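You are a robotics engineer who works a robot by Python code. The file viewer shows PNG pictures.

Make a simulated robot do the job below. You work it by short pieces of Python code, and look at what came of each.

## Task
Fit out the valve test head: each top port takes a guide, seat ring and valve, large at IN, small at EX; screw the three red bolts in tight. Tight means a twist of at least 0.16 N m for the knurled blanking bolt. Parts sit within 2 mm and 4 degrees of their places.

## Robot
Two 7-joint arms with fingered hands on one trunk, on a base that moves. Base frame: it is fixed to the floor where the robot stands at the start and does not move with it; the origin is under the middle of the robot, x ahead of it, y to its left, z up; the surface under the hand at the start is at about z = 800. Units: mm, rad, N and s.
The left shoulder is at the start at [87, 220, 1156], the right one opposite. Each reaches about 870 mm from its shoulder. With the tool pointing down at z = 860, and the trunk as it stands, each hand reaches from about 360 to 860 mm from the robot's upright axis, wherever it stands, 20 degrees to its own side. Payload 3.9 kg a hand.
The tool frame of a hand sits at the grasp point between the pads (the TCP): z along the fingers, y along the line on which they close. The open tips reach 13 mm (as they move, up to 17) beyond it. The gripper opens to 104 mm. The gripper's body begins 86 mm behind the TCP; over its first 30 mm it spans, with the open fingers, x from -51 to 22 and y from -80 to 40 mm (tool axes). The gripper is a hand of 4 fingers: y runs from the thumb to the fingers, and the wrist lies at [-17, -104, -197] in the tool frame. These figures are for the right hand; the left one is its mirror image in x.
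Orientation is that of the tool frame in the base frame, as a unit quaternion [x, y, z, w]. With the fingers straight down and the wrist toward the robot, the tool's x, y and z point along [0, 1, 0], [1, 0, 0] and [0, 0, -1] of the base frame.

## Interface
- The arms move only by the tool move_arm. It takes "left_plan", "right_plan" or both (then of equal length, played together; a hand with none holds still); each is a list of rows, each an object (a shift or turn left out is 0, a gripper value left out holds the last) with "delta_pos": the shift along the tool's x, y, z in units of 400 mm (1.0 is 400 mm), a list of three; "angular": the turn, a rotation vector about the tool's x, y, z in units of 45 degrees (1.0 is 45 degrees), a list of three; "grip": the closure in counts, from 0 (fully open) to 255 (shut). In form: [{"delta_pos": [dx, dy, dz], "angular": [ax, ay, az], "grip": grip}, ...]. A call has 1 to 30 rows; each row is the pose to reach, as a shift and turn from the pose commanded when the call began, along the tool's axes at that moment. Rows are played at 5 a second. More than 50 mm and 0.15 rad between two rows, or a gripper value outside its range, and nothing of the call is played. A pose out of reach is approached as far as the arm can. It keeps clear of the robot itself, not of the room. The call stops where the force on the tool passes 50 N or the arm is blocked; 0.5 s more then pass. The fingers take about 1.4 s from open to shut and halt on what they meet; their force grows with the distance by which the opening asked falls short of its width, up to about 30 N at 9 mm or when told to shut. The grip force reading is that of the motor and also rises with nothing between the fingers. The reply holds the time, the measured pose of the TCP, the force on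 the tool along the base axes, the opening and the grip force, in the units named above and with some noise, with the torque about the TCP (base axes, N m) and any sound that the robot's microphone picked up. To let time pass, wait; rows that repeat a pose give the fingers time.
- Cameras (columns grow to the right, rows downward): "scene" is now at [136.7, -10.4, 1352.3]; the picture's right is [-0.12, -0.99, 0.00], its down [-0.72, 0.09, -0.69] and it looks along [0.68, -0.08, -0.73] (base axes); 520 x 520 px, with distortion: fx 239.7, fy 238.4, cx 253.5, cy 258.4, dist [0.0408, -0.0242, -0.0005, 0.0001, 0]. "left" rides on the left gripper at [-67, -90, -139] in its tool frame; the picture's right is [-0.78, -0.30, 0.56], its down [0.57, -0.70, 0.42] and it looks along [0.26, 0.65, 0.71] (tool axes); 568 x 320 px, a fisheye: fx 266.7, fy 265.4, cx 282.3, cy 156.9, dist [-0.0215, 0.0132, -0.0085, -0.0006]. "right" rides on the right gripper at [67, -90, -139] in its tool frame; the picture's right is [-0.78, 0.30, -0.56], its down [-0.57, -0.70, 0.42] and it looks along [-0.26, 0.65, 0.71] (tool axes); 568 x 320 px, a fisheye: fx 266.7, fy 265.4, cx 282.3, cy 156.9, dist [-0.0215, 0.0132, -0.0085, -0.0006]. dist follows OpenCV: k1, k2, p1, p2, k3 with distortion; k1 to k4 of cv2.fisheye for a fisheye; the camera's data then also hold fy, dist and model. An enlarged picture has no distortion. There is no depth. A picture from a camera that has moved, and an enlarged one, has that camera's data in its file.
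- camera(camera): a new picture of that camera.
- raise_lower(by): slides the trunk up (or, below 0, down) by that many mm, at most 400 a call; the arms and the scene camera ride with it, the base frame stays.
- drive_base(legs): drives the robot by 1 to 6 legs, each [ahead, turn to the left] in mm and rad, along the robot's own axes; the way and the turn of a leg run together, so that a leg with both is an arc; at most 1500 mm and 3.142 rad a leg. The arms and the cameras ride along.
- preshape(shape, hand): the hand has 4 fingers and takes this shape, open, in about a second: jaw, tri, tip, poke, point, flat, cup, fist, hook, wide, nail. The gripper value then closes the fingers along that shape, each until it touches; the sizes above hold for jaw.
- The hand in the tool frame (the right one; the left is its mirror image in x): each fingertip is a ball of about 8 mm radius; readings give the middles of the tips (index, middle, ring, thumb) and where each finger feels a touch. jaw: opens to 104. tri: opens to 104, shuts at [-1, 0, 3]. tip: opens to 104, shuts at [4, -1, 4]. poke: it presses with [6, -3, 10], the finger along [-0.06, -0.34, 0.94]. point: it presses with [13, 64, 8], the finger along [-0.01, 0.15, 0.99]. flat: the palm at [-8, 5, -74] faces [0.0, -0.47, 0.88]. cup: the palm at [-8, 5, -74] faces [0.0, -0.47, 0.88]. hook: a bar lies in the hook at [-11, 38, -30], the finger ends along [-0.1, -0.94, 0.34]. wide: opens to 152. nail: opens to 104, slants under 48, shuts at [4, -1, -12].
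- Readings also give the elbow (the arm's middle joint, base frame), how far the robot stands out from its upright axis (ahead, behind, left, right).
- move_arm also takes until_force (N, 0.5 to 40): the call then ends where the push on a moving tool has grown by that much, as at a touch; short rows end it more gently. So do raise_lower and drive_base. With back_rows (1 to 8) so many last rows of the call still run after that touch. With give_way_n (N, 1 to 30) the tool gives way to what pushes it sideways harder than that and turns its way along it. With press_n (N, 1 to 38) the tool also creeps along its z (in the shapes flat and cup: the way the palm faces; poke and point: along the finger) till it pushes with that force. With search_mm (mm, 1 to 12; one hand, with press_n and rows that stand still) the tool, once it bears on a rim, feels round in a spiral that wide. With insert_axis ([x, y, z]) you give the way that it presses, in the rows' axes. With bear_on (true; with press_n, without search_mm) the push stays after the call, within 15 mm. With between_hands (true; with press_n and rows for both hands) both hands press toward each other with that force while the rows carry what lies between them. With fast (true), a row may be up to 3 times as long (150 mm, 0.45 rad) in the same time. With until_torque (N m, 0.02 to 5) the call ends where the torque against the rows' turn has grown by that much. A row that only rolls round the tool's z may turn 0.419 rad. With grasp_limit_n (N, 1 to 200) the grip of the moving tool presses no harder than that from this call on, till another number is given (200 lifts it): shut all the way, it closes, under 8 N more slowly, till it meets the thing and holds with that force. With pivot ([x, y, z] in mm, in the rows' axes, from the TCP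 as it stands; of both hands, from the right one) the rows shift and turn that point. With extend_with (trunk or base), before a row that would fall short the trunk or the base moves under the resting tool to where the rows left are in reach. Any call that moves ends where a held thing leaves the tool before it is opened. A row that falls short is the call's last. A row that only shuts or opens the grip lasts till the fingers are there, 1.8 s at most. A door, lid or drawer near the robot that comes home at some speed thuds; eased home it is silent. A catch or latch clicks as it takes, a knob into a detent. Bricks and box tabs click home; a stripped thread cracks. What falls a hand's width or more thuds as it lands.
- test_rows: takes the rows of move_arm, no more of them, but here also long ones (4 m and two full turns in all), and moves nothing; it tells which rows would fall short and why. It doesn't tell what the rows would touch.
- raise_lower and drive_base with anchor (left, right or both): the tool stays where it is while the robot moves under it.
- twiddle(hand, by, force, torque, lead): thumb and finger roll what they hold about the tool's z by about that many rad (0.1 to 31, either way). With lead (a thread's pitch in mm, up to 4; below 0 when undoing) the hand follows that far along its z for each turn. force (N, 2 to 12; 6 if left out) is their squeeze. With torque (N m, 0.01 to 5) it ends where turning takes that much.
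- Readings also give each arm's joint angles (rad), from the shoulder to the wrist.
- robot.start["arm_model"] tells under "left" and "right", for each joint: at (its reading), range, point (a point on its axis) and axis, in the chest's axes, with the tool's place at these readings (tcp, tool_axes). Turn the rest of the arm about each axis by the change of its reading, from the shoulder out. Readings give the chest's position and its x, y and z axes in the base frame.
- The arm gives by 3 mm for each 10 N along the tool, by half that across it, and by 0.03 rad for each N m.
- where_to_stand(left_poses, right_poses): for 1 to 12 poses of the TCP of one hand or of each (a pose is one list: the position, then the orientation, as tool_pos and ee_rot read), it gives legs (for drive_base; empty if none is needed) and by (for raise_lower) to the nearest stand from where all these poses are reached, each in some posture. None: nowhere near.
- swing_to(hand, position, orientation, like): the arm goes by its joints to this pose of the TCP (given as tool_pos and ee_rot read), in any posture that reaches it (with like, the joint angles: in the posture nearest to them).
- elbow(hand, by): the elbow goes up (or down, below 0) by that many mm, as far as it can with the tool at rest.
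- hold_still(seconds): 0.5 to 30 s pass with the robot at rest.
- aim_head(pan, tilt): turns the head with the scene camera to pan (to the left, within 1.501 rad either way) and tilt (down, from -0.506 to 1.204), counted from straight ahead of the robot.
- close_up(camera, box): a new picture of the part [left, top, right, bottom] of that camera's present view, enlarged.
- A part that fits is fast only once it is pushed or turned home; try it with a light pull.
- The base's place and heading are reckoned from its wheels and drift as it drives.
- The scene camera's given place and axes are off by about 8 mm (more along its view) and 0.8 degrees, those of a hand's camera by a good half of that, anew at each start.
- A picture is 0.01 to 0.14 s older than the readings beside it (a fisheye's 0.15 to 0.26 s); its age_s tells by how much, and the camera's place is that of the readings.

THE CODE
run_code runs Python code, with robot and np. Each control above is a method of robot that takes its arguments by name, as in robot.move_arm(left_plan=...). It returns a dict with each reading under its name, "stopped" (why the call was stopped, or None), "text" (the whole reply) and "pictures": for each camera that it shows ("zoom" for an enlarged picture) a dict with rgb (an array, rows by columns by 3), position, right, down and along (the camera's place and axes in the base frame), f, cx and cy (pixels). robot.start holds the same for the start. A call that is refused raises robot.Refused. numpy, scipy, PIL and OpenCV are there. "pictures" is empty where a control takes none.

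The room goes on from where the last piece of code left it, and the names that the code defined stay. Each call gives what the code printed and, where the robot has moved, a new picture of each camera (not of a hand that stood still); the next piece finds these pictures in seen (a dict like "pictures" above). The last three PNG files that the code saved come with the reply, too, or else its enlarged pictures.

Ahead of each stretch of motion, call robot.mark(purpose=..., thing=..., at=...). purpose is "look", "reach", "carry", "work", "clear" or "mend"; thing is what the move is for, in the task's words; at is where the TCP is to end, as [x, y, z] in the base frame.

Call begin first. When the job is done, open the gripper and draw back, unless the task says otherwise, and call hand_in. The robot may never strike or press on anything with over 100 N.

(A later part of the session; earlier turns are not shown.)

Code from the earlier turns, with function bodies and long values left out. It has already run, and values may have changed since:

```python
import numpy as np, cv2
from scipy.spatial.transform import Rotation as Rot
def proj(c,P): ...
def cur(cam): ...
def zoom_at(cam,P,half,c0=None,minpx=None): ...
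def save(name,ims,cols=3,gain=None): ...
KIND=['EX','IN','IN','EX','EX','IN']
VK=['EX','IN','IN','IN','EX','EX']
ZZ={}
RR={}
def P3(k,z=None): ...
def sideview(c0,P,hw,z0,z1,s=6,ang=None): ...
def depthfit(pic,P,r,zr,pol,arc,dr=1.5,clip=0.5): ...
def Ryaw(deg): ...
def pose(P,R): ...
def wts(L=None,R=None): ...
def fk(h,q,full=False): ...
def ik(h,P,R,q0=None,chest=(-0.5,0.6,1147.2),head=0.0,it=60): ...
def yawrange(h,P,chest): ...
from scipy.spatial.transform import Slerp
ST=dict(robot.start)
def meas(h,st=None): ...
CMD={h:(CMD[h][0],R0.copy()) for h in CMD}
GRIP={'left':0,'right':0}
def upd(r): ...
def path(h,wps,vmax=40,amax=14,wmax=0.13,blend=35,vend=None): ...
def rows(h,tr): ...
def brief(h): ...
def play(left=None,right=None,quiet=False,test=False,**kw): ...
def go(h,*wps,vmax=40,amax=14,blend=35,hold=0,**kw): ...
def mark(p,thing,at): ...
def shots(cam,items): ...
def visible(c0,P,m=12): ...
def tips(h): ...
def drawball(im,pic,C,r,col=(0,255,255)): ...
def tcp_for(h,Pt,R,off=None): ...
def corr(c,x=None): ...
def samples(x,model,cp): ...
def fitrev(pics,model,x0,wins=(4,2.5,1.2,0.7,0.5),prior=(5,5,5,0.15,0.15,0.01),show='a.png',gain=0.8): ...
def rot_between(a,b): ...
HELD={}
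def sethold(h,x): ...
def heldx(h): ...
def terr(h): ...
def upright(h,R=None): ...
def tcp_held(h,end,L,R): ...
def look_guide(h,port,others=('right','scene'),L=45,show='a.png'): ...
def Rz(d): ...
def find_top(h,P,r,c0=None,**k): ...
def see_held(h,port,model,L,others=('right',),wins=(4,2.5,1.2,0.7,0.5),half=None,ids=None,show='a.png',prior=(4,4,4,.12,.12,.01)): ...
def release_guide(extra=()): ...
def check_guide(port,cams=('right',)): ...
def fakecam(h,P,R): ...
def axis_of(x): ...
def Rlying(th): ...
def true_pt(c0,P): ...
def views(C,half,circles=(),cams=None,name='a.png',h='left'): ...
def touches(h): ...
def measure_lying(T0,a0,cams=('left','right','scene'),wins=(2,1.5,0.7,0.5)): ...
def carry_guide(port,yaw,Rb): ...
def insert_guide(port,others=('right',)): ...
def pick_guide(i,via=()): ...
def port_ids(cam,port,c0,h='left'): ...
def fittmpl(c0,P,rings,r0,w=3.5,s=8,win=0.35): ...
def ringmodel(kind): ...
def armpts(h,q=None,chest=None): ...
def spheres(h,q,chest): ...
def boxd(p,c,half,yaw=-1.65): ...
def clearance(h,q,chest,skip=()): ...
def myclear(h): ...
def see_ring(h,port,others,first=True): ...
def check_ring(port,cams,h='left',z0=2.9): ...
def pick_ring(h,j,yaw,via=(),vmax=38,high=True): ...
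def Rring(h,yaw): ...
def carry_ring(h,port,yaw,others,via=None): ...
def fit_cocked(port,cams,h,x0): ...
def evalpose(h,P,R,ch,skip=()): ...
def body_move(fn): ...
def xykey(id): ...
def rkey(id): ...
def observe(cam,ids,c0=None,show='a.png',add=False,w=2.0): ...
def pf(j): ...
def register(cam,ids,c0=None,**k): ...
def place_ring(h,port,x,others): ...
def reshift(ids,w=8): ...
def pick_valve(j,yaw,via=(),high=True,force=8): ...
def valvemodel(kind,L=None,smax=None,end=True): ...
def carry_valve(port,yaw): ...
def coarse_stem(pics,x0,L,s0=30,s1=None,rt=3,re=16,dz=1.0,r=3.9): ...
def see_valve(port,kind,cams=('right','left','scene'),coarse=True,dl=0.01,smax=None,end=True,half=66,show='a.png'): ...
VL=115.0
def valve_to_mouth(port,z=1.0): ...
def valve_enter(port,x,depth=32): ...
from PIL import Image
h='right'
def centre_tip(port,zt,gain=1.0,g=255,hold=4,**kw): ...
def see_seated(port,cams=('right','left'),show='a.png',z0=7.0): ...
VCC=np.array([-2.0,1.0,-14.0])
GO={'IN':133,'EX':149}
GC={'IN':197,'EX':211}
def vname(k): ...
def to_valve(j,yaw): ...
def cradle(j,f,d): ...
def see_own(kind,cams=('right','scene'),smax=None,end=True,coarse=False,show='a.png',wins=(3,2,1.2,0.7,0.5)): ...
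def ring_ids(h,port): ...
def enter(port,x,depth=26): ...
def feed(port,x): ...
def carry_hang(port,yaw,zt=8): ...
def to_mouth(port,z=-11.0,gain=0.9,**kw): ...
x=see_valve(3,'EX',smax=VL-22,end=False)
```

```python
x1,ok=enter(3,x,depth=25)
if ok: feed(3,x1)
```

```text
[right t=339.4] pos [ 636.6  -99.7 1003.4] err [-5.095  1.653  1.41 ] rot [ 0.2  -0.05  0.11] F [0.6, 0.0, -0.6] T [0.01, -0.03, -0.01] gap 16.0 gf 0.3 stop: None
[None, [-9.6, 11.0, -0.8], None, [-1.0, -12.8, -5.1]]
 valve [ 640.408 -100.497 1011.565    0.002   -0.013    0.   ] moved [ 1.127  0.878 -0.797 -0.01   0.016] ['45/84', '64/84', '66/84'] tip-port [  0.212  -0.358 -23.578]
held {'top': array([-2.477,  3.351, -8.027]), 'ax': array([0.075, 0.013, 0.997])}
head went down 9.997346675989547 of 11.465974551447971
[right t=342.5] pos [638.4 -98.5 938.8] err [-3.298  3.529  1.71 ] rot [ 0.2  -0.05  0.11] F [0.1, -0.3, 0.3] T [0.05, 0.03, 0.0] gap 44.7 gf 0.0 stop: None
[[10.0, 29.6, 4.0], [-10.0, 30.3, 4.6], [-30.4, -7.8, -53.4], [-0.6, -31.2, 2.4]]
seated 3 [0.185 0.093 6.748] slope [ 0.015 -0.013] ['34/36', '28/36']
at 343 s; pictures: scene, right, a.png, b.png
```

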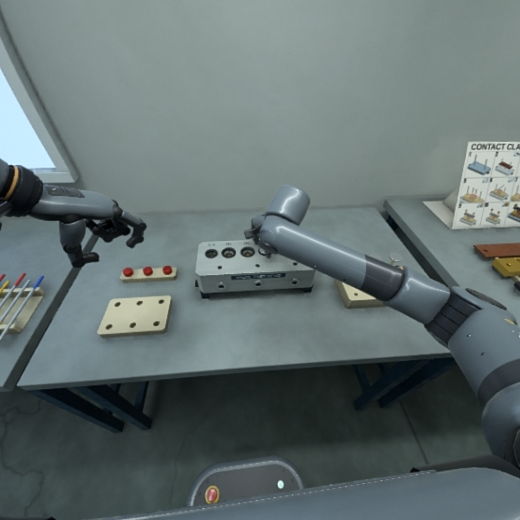

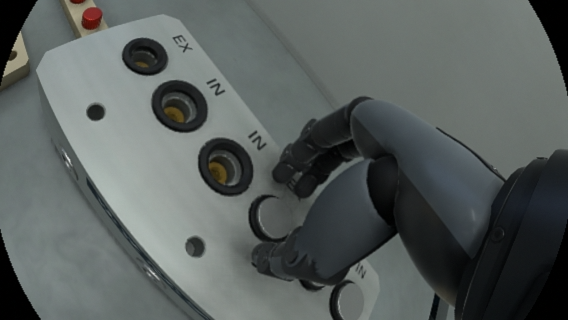

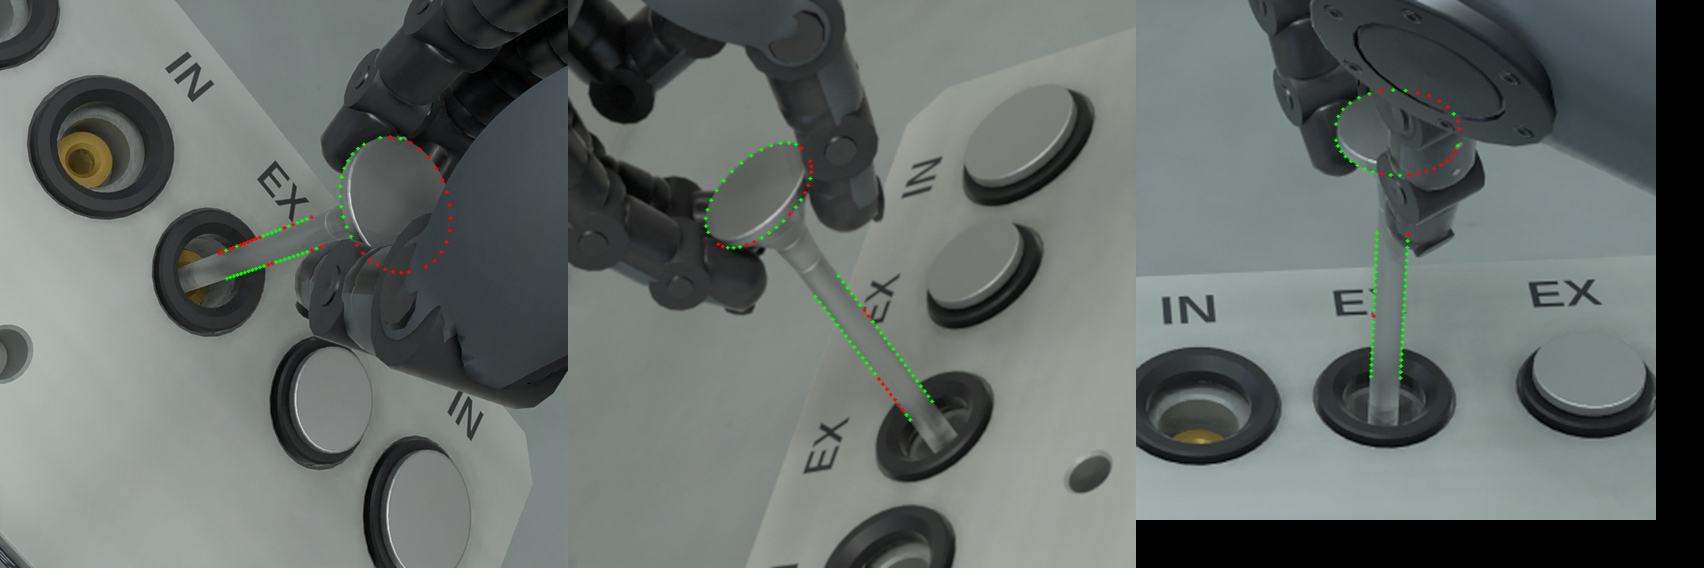

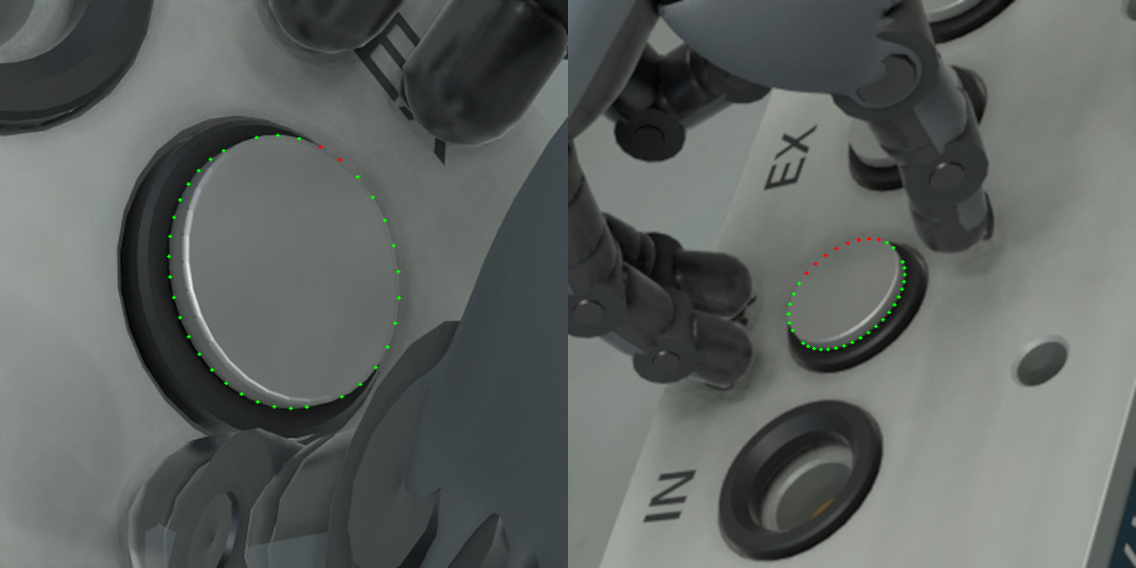

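```python
for port,yaw in ((2,20),(1,25),(0,30)):
    Pp=P3(('port',port)); R=Ryaw(yaw)
    print(port,yaw,play(right=[(Pp+[0,-30,132],R,150),(Pp+[0,0,112],R,150),(Pp+[0,0,18],R,150)],test=True)[:300])
def cradle(j,f,d):
    h='right'; P,R=CMD[h]; P=P+d; g0=GO[VK[j]]; g1=GC[VK[j]]
    tr=[(P+[0,0,z],R,g0+(g1-g0)*s) for z,s in ((33,0),(25,0),(17,0),(10,0),(5,0.25),(1.5,0.55),(0,0.85),(0,1),(0,1),(0,1))]
    play(right=tr,grasp_limit_n=8); print('at',meas(h)[0]+R@VCC-f['P'],ST['right_fingertips'],ST.get('right_touch'))
f,d=to_valve(1,-15)
cradle(1,f,d)
Vp=f['P']; ims=[zoom_at(c,Vp+[0,0,-20],50)['rgb'] for c in ('right','scene')]
save('a.png',ims,gain=0.8)
```

```text
2 20 every row is in reach
right fingertips at the last pose, as now bent (base frame): [[662.0, -29.0, 936.0], [670.0, -48.0, 936.0], [641.0, -79.0, 993.0], [608.0, -59.0, 936.0]]
1 25 every row is in reach
right fingertips at the last pose, as now bent (base frame): [[662.0, 28.0, 936.0], [671.0, 9.0, 936.0], [646.0, -24.0, 994.0], [610.0, -7.0, 937.0]]
0 30 every row is in reach
right fingertips at the last pose, as now bent (base frame): [[662.0, 80.0, 936.0], [672.0, 62.0, 936.0], [650.0, 27.0, 994.0], [613.0, 41.0, 937.0]]
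[right t=346.0] pos [ 580.1 -411.8  945.7] err [-3.252  3.439  0.826] rot [0.   0.   0.21] F [0.5, -0.5, 0.9] T [0.0, -0.04, 0.01] gap 48.1 gf 0.1 stop: None
right ('valve', 1) d [1.06 0.55] dr 0.17 n 62
aim [  2.002  -0.417 -38.826] [[9.0, 32.0, 4.2], [-10.9, 31.6, 4.2], [-30.4, -7.8, -53.4], [-0.7, -33.2, 3.2]]
[right t=348.9] pos [ 582.3 -413.   906. ] err [-3.054  2.656 -0.048] rot [ 0.07 -0.09  0.21] F [-0.2, -0.6, -0.2] T [-0.01, 0.0, 0.0] gap 24.5 gf 0.1 stop: None
at [ 0.198 -0.783 -0.874] [[9.2, 19.9, 3.5], [-11.1, 19.6, 4.4], [-30.4, -7.8, -53.4], [0.2, -20.6, 3.0]] [None, [-9.6, 11.0, -0.8], None, [-1.0, -12.8, -5.1]]
at 349 s; pictures: scene, right, b.png, a.png
```

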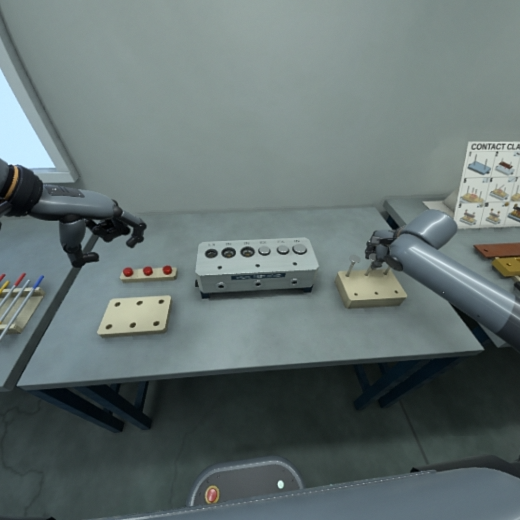

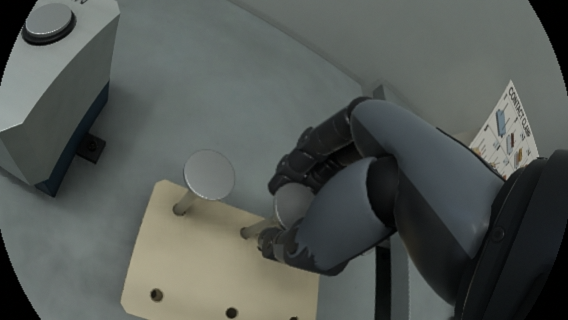

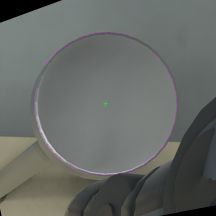

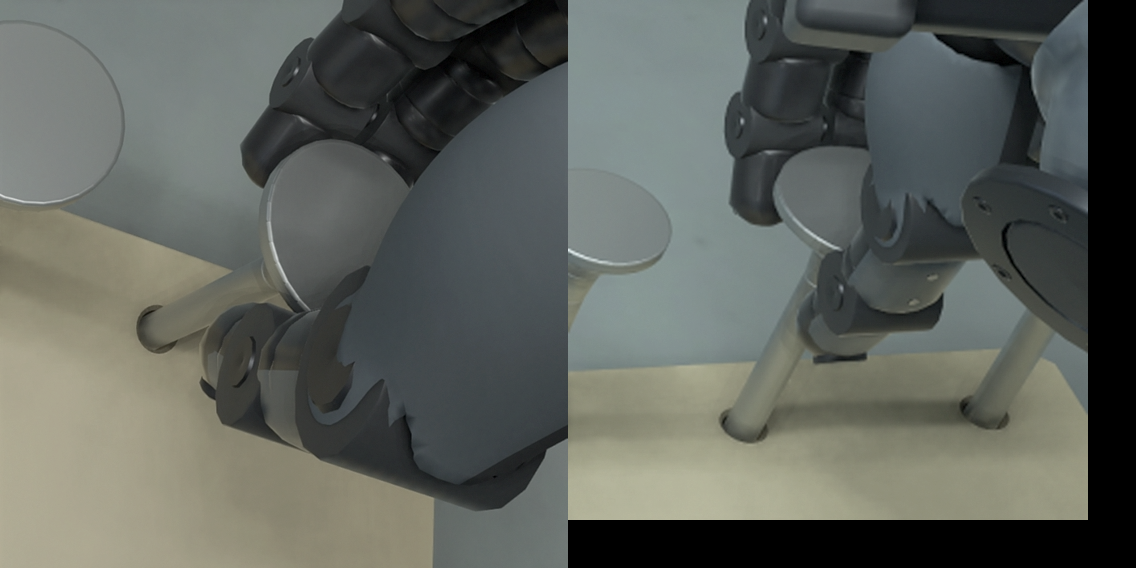

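```python
def carry_hang(port,yaw,zt=8):
    h='right'; Pp=P3(('port',port)); Pn,Rn=CMD[h]; R=Ryaw(yaw); g=GRIP[h]
    HELD[h]=dict(top=np.array([-3.0,2.8,-9.2]),ax=np.array([0,0,1.]))
    hov=tcp_held(h,Pp+[0,0,zt],VL,R)-np.array([-4,3,0.7])+[1.0,0,0]
    mark('carry',vname(KIND[port]),Pp+[0,0,18])
    d=hov-Pn; d[2]=0; u=d/np.linalg.norm(d); o=Rn@np.array([-1.0,0,0])
    pre=[(Pn+o+[0,0,z],Rn,g) for z in (2,5,9)]
    keep=CMD[h]; CMD[h]=(pre[-1][0],Rn)
    for vm in (30,33,36,39,42,45):
        tr=path(h,[(np.r_[(Pn+o)[:2],hov[2]+20],),(hov-u*28+[0,0,18],R),(hov,R)],vmax=vm,amax=7.5,blend=26)
        if len(tr)<=25: break
    CMD[h]=keep; tr=pre+tr; tr+=[tr[-1]]*min(4,30-len(tr)); print('rows',len(tr),vm)
    t=play(right=tr,test=True); assert 'every row is in reach' in t, t
    r=play(right=tr,grasp_limit_n=2.5); print(r.get(h+'_touch'),ST['right_fingertips']); assert not r['stopped']
carry_hang(2,20)
x=see_valve(2,'IN')
```

```text
rows 29 30
[right t=355.0] pos [ 639.7  -49.1 1033.5] err [-3.611  3.706  0.247] rot [-0.03  0.16  0.2 ] F [0.3, -1.1, -0.2] T [0.04, -0.02, 0.02] gap 25.4 gf 2.8 stop: None
[[5.2, 16.9, -4.4], [-9.9, 15.3, -1.0], None, [-0.7, -14.7, -3.8]] [[8.9, 20.2, 3.0], [-10.8, 19.9, 4.3], [-29.5, -6.8, -57.0], [0.5, -19.3, 3.4]]
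 valve [ 642.904  -50.624 1042.382    0.01     0.056    0.   ] moved [-0.454  0.337 -0.318  0.01   0.056] ['66/94', '79/94', '73/94'] tip-port [2.123 7.485 7.416]
held {'top': array([-2.528,  2.489, -8.882]), 'ax': array([0.049, 0.029, 0.998])}
at 355 s; pictures: scene, right, a.png
```

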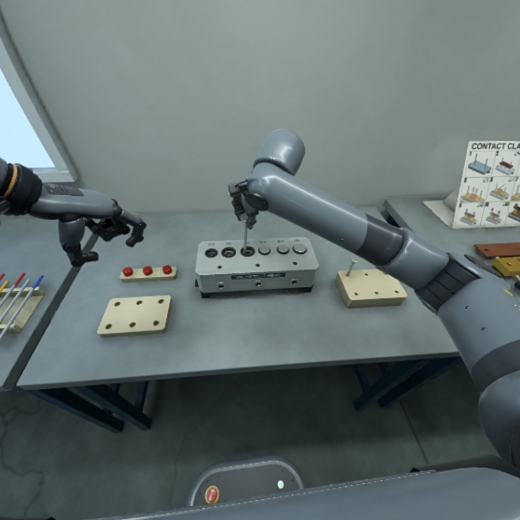

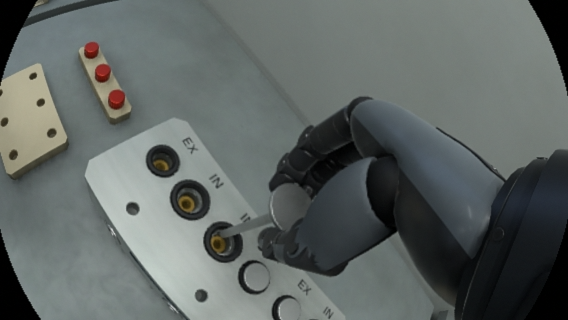

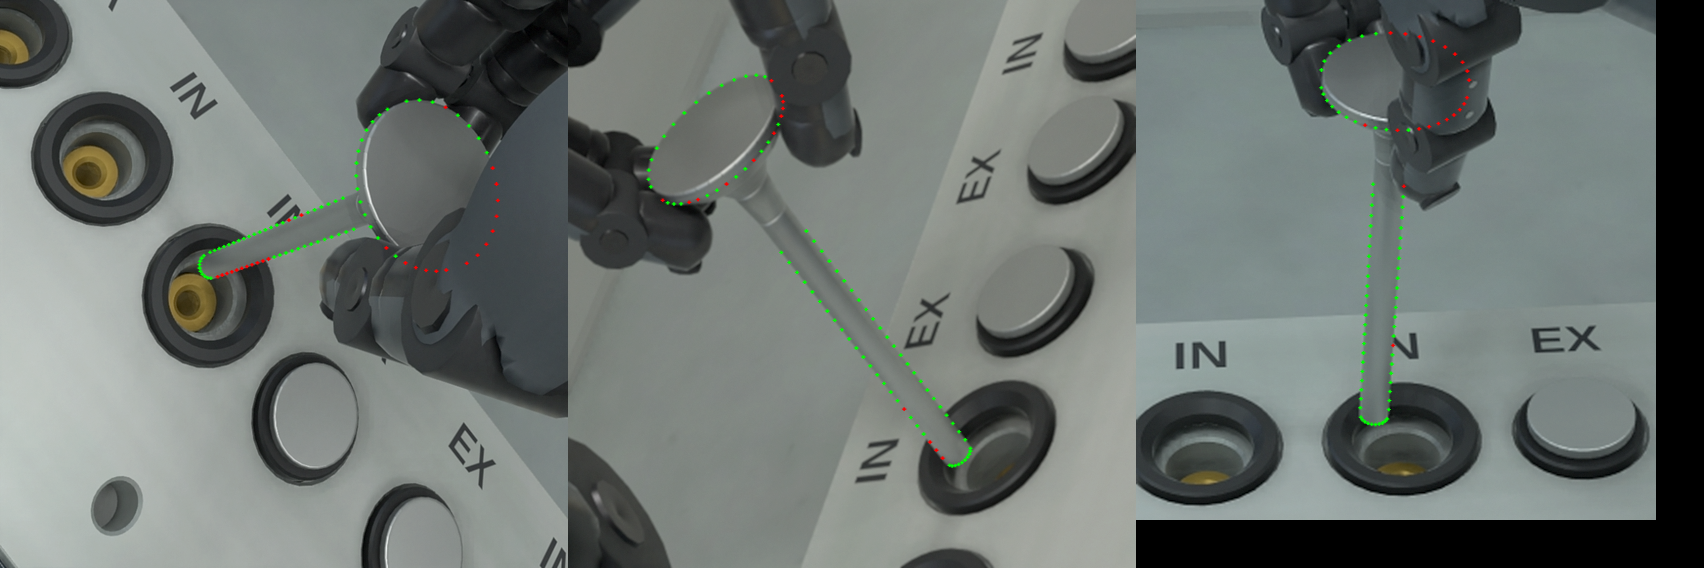

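```python
x=to_mouth(2,z=-12.0)
```

```text
[right t=357.1] pos [ 638.4  -51.4 1014.1] err [-3.986  2.793  0.114] rot [0.05 0.09 0.14] F [0.6, -0.3, -0.7] T [0.0, 0.0, 0.01] gap 26.0 gf 2.3 stop: None
[[8.9, 20.2, 3.0], [-11.2, 19.0, 3.9], [-30.1, -6.1, -59.6], [-0.5, -20.2, 1.4]] [[6.2, 18.8, -5.8], [-9.3, 14.3, -0.6], None, [-0.8, -14.1, -5.0]]
 valve [ 643.75   -52.947 1023.327   -0.031   -0.008    0.   ] moved [ 2.055 -0.522  0.307 -0.031 -0.008] ['61/84', '54/84', '56/84'] tip-port [ -1.814  -2.148 -11.766]
held {'top': array([-3.736,  4.233, -9.181]), 'ax': array([ 0.053, -0.003,  0.999])}
at 357 s; pictures: scene, right, a.png
```

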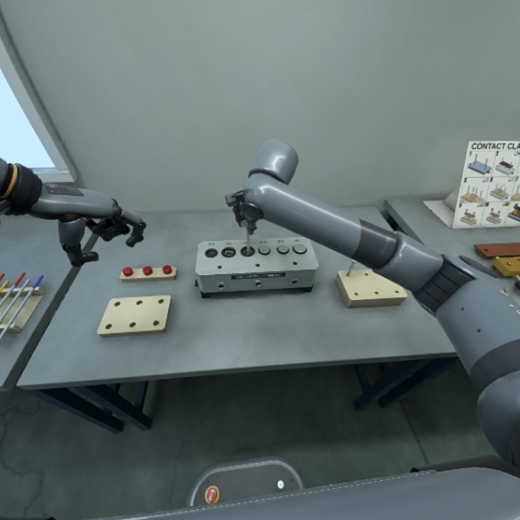

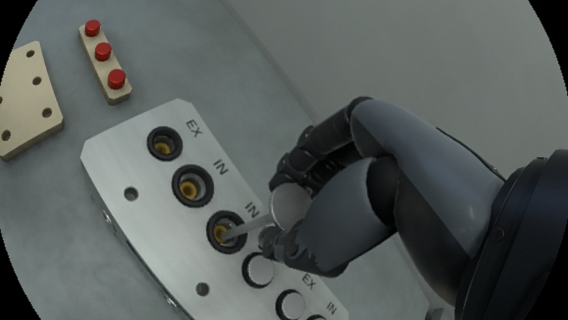

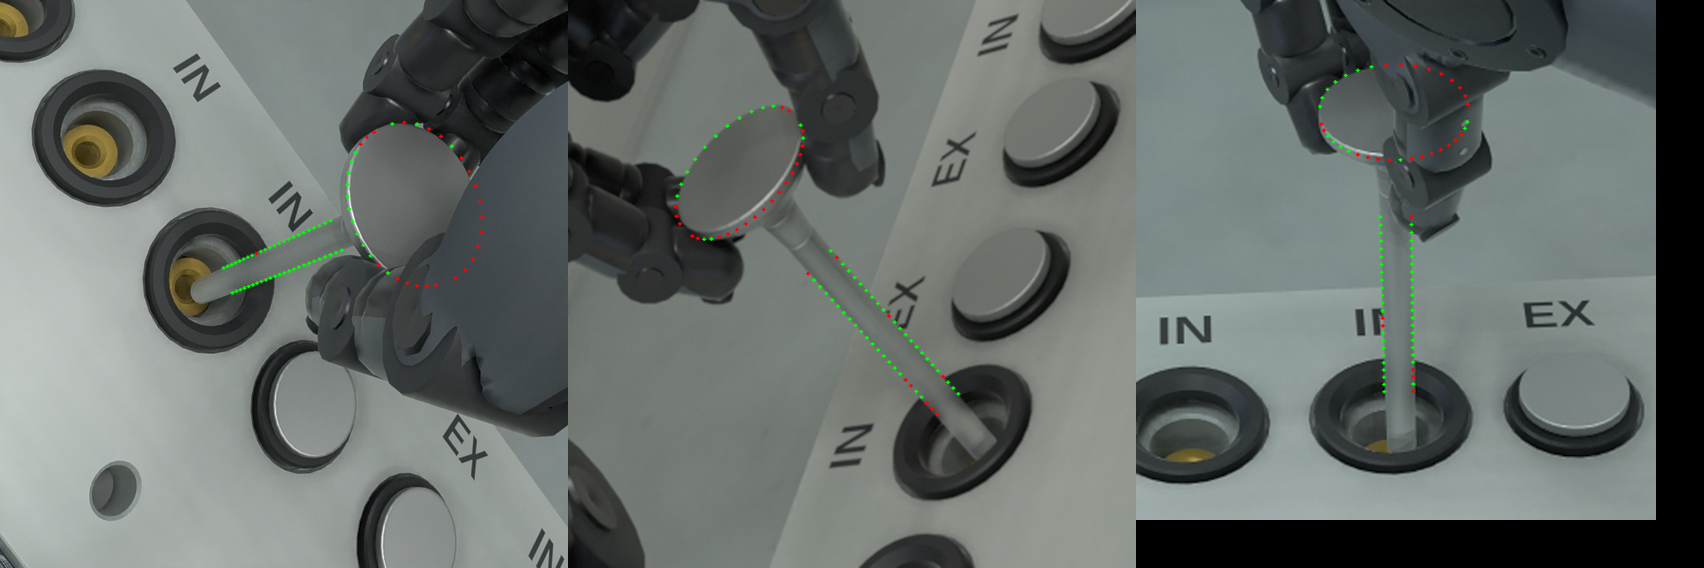

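```python
def see_valve2(port,kind,cams=('right','left','scene'),smax=None,end=False,half=66,show='a.png',coarse=True):
    h='right'; x0=heldx(h); ids=ring_ids(h,port); pics=[]; Lv=smax or VL
    for c in cams:
        k=register(c,ids[c],verbose=False); pics.append(zoom_at(c,x0[:3]+axis_of(x0)*Lv*0.52,half,k))
    x1=coarse_stem(pics,x0,VL,s1=smax) if coarse else x0
    best=None; starts=[x1+np.r_[axis_of(x1)*dz,0,0,0] for dz in (-1.6,0,1.6,3.2)]+[x0+np.r_[axis_of(x0)*dz,0,0,0] for dz in (0,1.5)]
    for s in starts:
        x,sd,stats,ims=fitrev(pics,valvemodel(kind,smax=smax,end=end),s,wins=(1.8,1.1,0.7,0.5),prior=(3,3,3,.05,.05,.01),show=None)
        sc=sum(int(q.split('/')[0]) for q in stats)
        if best is None or sc>best[0]: best=(sc,x,stats,ims)
    sc,x,stats,ims=best; save(show,ims,3)
    print(' valve',x,'moved',(x-x0)[:5],stats,'tip-port',x[:3]+axis_of(x)*(VL+x[5])-P3(('port',port)))
    sethold(h,x); return x
import time; t0=time.time()
x=see_valve2(2,'IN',smax=VL-22); print(time.time()-t0)
```

```text
valve [ 641.951  -52.172 1023.726   -0.001   -0.021    0.   ] moved [-1.8    0.775  0.399  0.03  -0.013] ['60/84', '69/84', '66/84'] tip-port [ -0.13   -2.902 -11.402]
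held {'top': array([-2.412,  2.795, -9.604]), 'ax': array([0.03 , 0.021, 0.999])}
52.930848360061646
at 357 s; pictures: a.png
```

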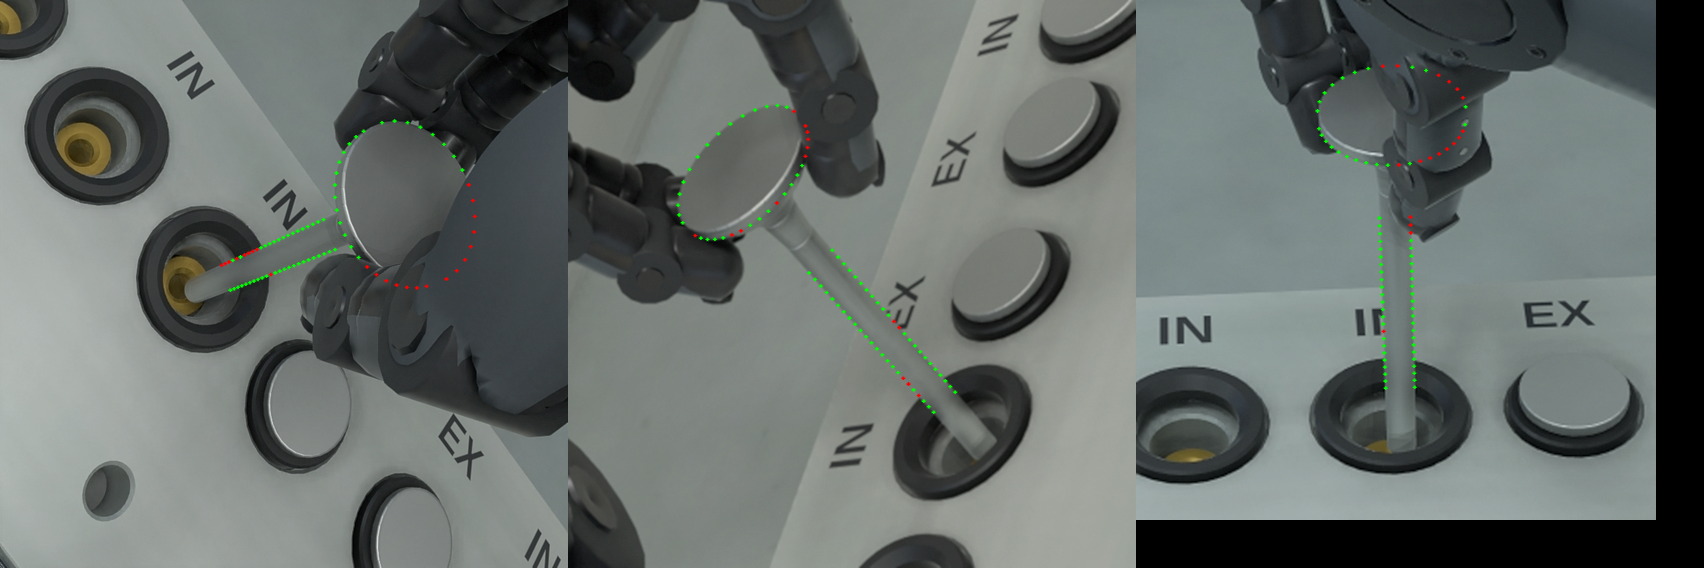

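```python
import datetime; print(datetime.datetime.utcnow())
centre_tip(2,-13.5,gain=0.85,g=GRIP[h],hold=3)
x=see_valve(2,'IN',smax=VL-22,end=False,coarse=False)
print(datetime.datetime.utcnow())
```

```text
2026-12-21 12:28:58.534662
d [ 0.111  2.466 -2.098]
[array([ 642.4,  -54.1, 1013.3]), array([ 642.4,  -54. , 1012.4]), array([ 642.4,  -53.9, 1011.9])]
[right t=358.4] pos [ 638.2  -49.9 1012.3] err [-4.194  4.023  0.373] rot [-0.04 -0.07  0.11] F [0.4, -0.1, 0.7] T [0.0, -0.01, -0.01] gap 26.0 gf 2.2 stop: None
 valve [ 643.638  -52.251 1020.946   -0.024    0.007    0.   ] moved [ 1.897 -1.378 -0.966 -0.024  0.007] ['43/84', '50/84', '54/84'] tip-port [ -1.143   0.209 -14.17 ]
held {'top': array([-4.327,  4.126, -8.608]), 'ax': array([0.045, 0.   , 0.999])}
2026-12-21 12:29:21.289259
at 358 s; pictures: scene, a.png
```

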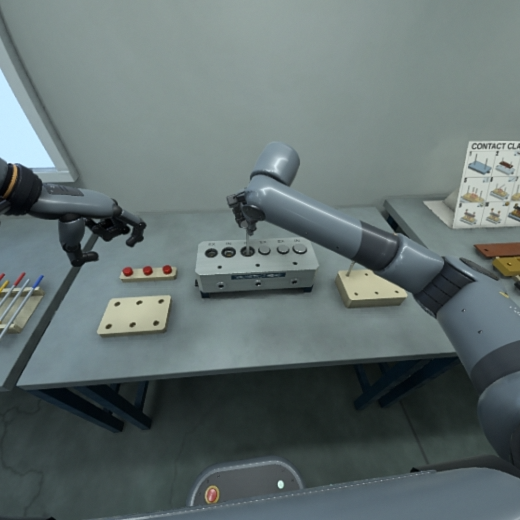

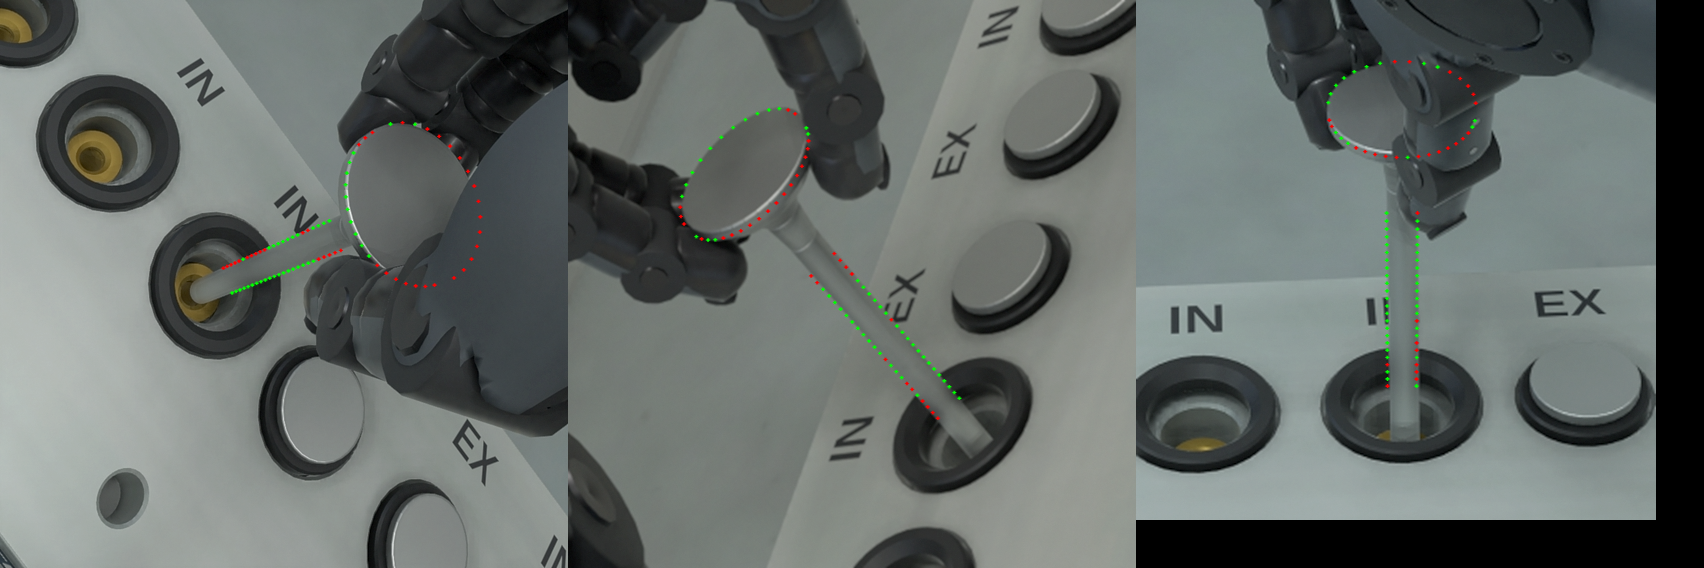

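```python
HELD[h]=dict(top=np.array([-2.6,2.8,-9.5]),ax=np.array([0.03,0.021,0.999]))
see_valve1=see_valve
def see_valve(port,kind,smax=None,end=True,coarse=True,show='a.png'): return see_valve2(port,kind,smax=smax,end=end,coarse=coarse,show=show)
x=see_valve(2,'IN',smax=VL-22,end=False,show='c.png')
dd=(x[:3]+axis_of(x)*VL-P3(('port',2)))
if np.hypot(*dd[:2])<1.8:
    x1,ok=enter(2,x,depth=26)
    if ok: feed(2,x1)
```

```text
valve [ 641.79   -51.425 1021.416    0.004   -0.006    0.   ] moved [-0.02  -0.374 -0.397  0.004 -0.006] ['52/84', '68/84', '62/84'] tip-port [  0.242  -0.414 -13.734]
held {'top': array([-2.933,  2.662, -9.09 ]), 'ax': array([0.023, 0.022, 0.999])}
[right t=360.3] pos [ 637.2  -50.1 1000.9] err [-5.073  3.616  1.239] rot [-0.04 -0.07  0.11] F [0.0, 0.5, 0.1] T [-0.01, 0.03, -0.01] gap 26.0 gf 3.0 stop: None
[None, [-8.4, 14.6, -1.2], None, [-0.7, -14.5, -5.0]]
 valve [ 640.963  -51.734 1009.307    0.012   -0.001    0.   ] moved [ 0.174 -0.109 -0.709  0.008  0.005] ['49/84', '67/84', '67/84'] tip-port [  0.39   -0.179 -25.837]
held {'top': array([-3.074,  2.803, -8.38 ]), 'ax': array([0.025, 0.032, 0.999])}
head went down 12.10883805108665 of 12.266105034513316
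[right t=363.6] pos [639.2 -48.6 938.9] err [-3.676  5.076  1.639] rot [-0.04 -0.07  0.11] F [0.7, -0.2, -0.4] T [-0.02, -0.01, 0.02] gap 50.9 gf 0.0 stop: None
[[9.8, 32.7, 3.7], [-10.7, 33.8, 3.5], [-30.8, -6.5, -54.1], [-0.1, -34.8, 2.4]]
seated 2 [ 0.15  -0.035  6.916] slope [ 0.01  -0.008] ['31/36', '32/36']
at 364 s; pictures: scene, right, c.png, a.png, b.png
```

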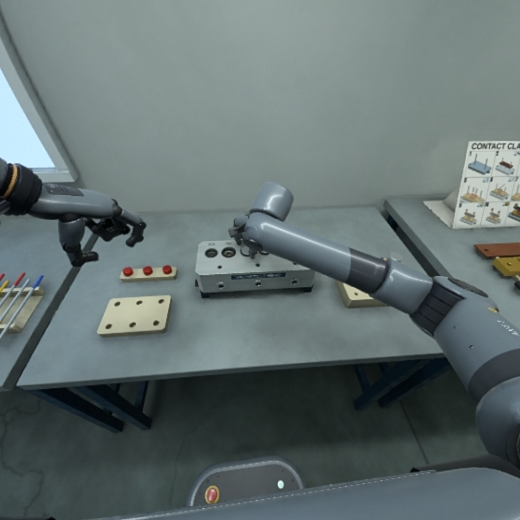

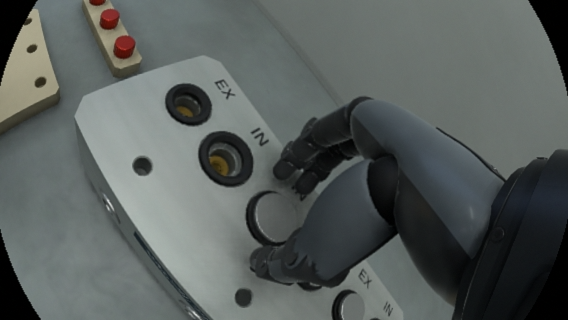

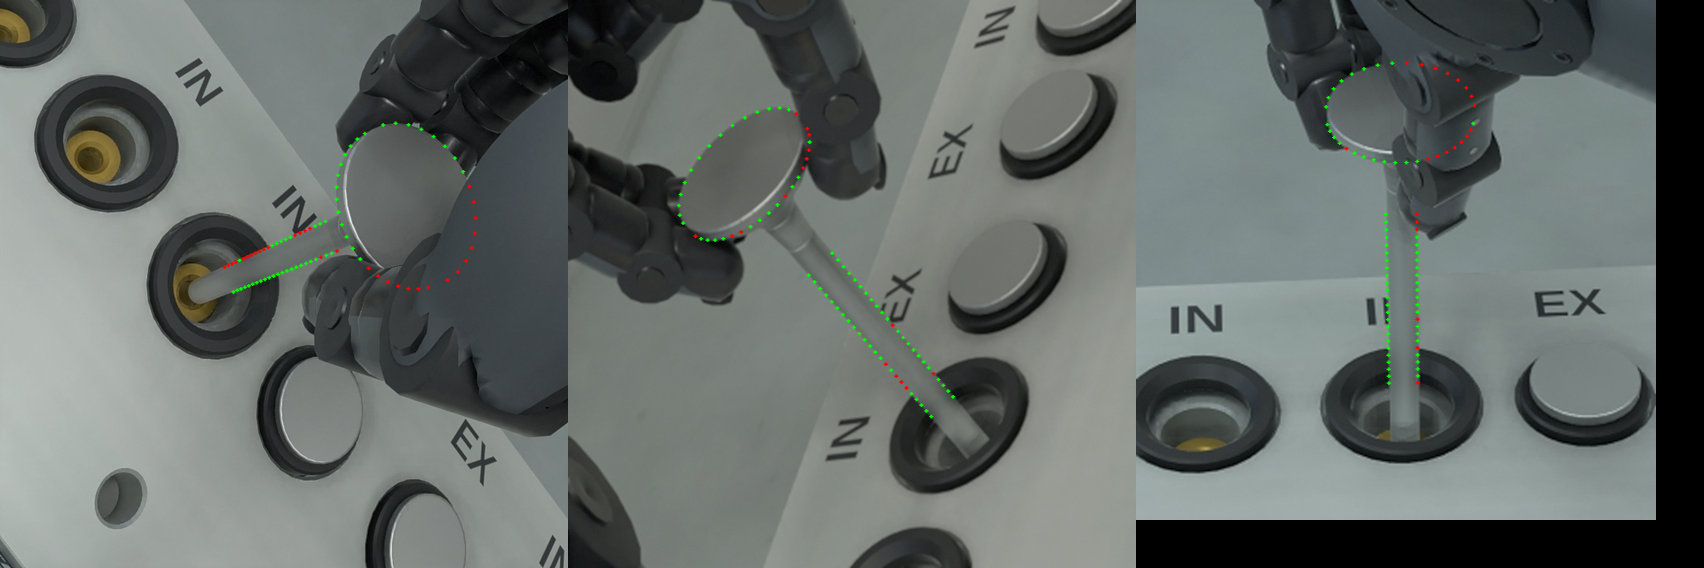

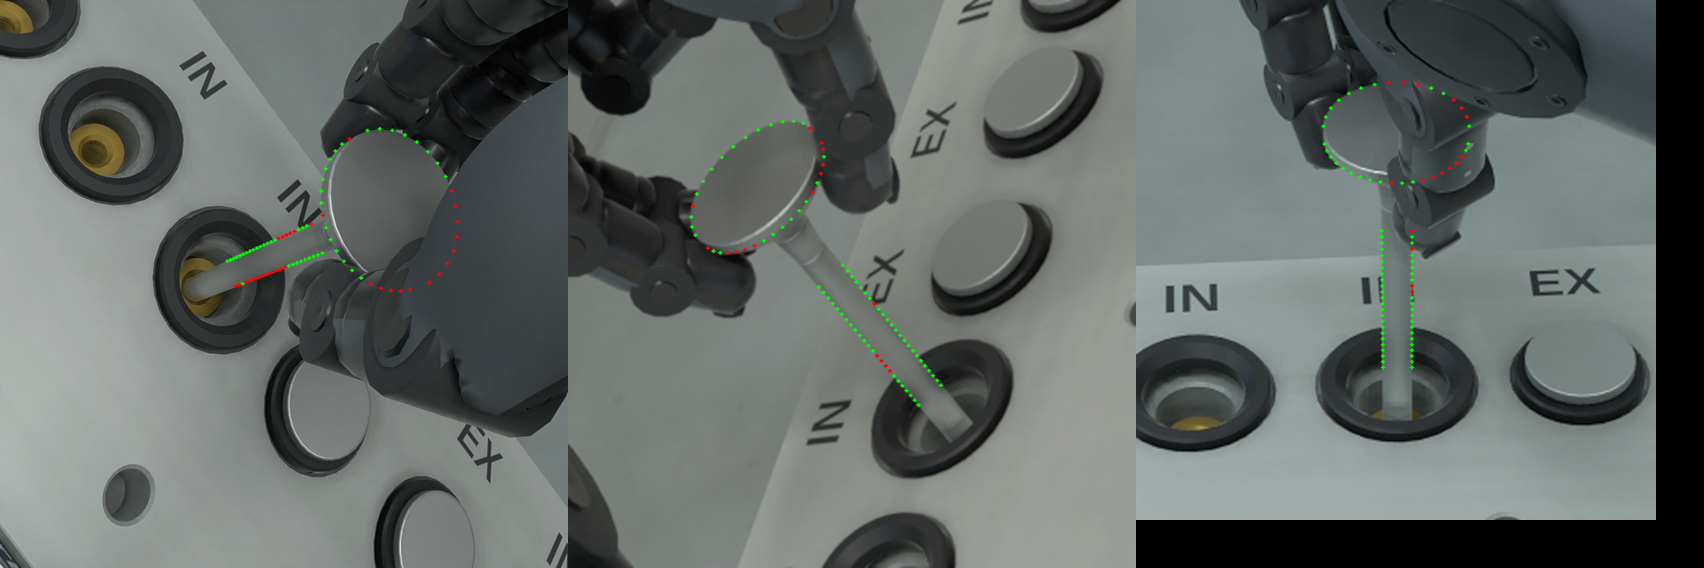

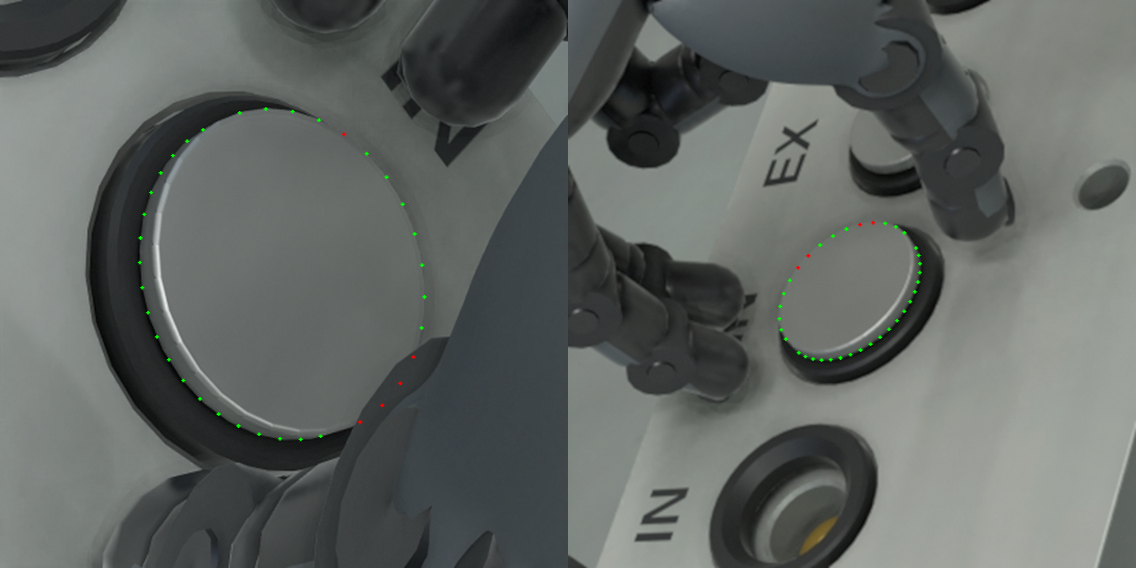

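```python
print(RR,ZZ)
c0=cur('left'); Pl,Rl=meas('left')
def cam_at(P,R):
    c=dict(c0); M=R@Rl.T
    c['position']=P+M@(np.array(c0['position'])-Pl)
    for k in ('right','down','along'): c[k]=M@np.array(c0[k])
    return c
for W,yaw in (((560,262,1040),-35),((560,262,1040),-25),((540,250,1060),-35),((580,270,1020),-25)):
    c=cam_at(np.array(W,float),Ryaw(yaw))
    pts=[P3(('port',0)),P3(('port',0))+[0,0,125],P3(('port',1)),P3(('port',1))+[0,0,125],P3(('hole',0)),P3(('hole',1)),P3(('hole',2)),P3(('bolt',2)),P3(('bolt',0))]
    print(W,yaw,c['position'].round(),proj(c,pts).round().astype(int).tolist())
Image.fromarray(c0['rgb']).resize((1136,640)).save('a.png')
```

```text
{('port', 'EX'): 19.18551836756823, ('port', 'IN'): 22.170970856713453, ('hole', ''): 5.955646350017426, ('guide', ''): 9.325657888122976, ('bolt', ''): 13.107272867302985, ('valve', 'EX'): 14.599577008096007, ('valve', 'IN'): 17.59202317908375, ('ring', 'IN'): 20.875918669259757, ('ring', 'EX'): 17.631397015939644, ('ringb', 'IN'): 20.93062522625898, ('ringb', 'EX'): 17.74414107465424, ('seat', 'IN'): 20.9, ('seat', 'EX'): 17.75} {'port': 920.1528647449373, 'hole': 919.0668995686082, 'guide': 850.7638767266051, 'bolt': 837.5240956434034, 'valve': 920.8739935527702, 'ring': 809.2958633859041, 'ringb': 800.7866680484328, 'seat': 923.1028647449374}
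(560, 262, 1040) -35 [ 447.  259. 1181.] [[356, 75], [313, 7], [369, 50], [331, -17], [398, 66], [416, 19], [428, -14], [321, 183], [283, 250]]
(560, 262, 1040) -25 [ 450.  239. 1181.] [[383, 70], [345, -3], [399, 47], [366, -26], [426, 68], [452, 21], [468, -12], [332, 174], [286, 235]]
(540, 250, 1060) -35 [ 427.  247. 1201.] [[347, 88], [305, 27], [360, 64], [322, 2], [386, 80], [406, 33], [420, -2], [314, 190], [278, 252]]
(580, 270, 1020) -25 [ 470.  247. 1161.] [[393, 59], [355, -22], [409, 35], [376, -44], [440, 57], [463, 10], [478, -22], [340, 171], [290, 236]]
at 364 s; pictures: a.png
```

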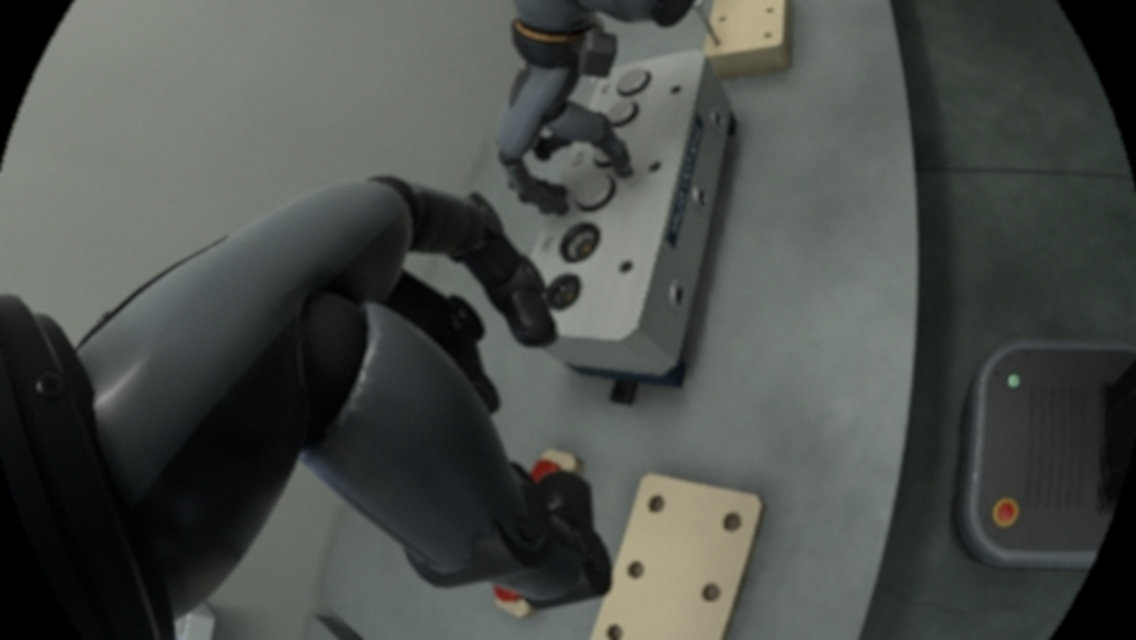

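```python
f,d=to_valve(2,-18)
cradle(2,f,d)
Vp=f['P']; ims=[zoom_at(c,Vp+[0,0,-20],50)['rgb'] for c in ('right','scene')]
save('a.png',ims,gain=0.8)
```

```text
[right t=367.7] pos [ 579.1 -473.3  945.9] err [-2.909  3.01   1.026] rot [ 0.16 -0.03  0.18] F [0.2, -0.2, -0.2] T [0.0, 0.01, 0.03] gap 50.1 gf 0.1 stop: None
right ('valve', 2) d [-0.4  -0.79] dr 0.03 n 41
aim [ -0.068  -0.247 -39.026] [[9.8, 32.7, 3.7], [-11.0, 32.3, 4.1], [-30.8, -6.5, -54.1], [0.2, -34.5, 3.0]]
[right t=370.5] pos [ 578.3 -473.8  904.9] err [-3.642  2.757 -0.948] rot [ 0.16 -0.03  0.18] F [-0.1, 1.0, 0.2] T [-0.03, 0.03, 0.03] gap 24.2 gf 0.1 stop: None
at [-0.732 -0.253 -1.974] [[8.9, 20.0, 3.8], [-10.9, 19.5, 4.1], [-30.8, -6.5, -54.1], [0.2, -20.7, 3.2]] [None, [-8.4, 14.6, -1.2], None, [-0.7, -14.5, -5.0]]
at 371 s; pictures: scene, right, b.png, a.png
```

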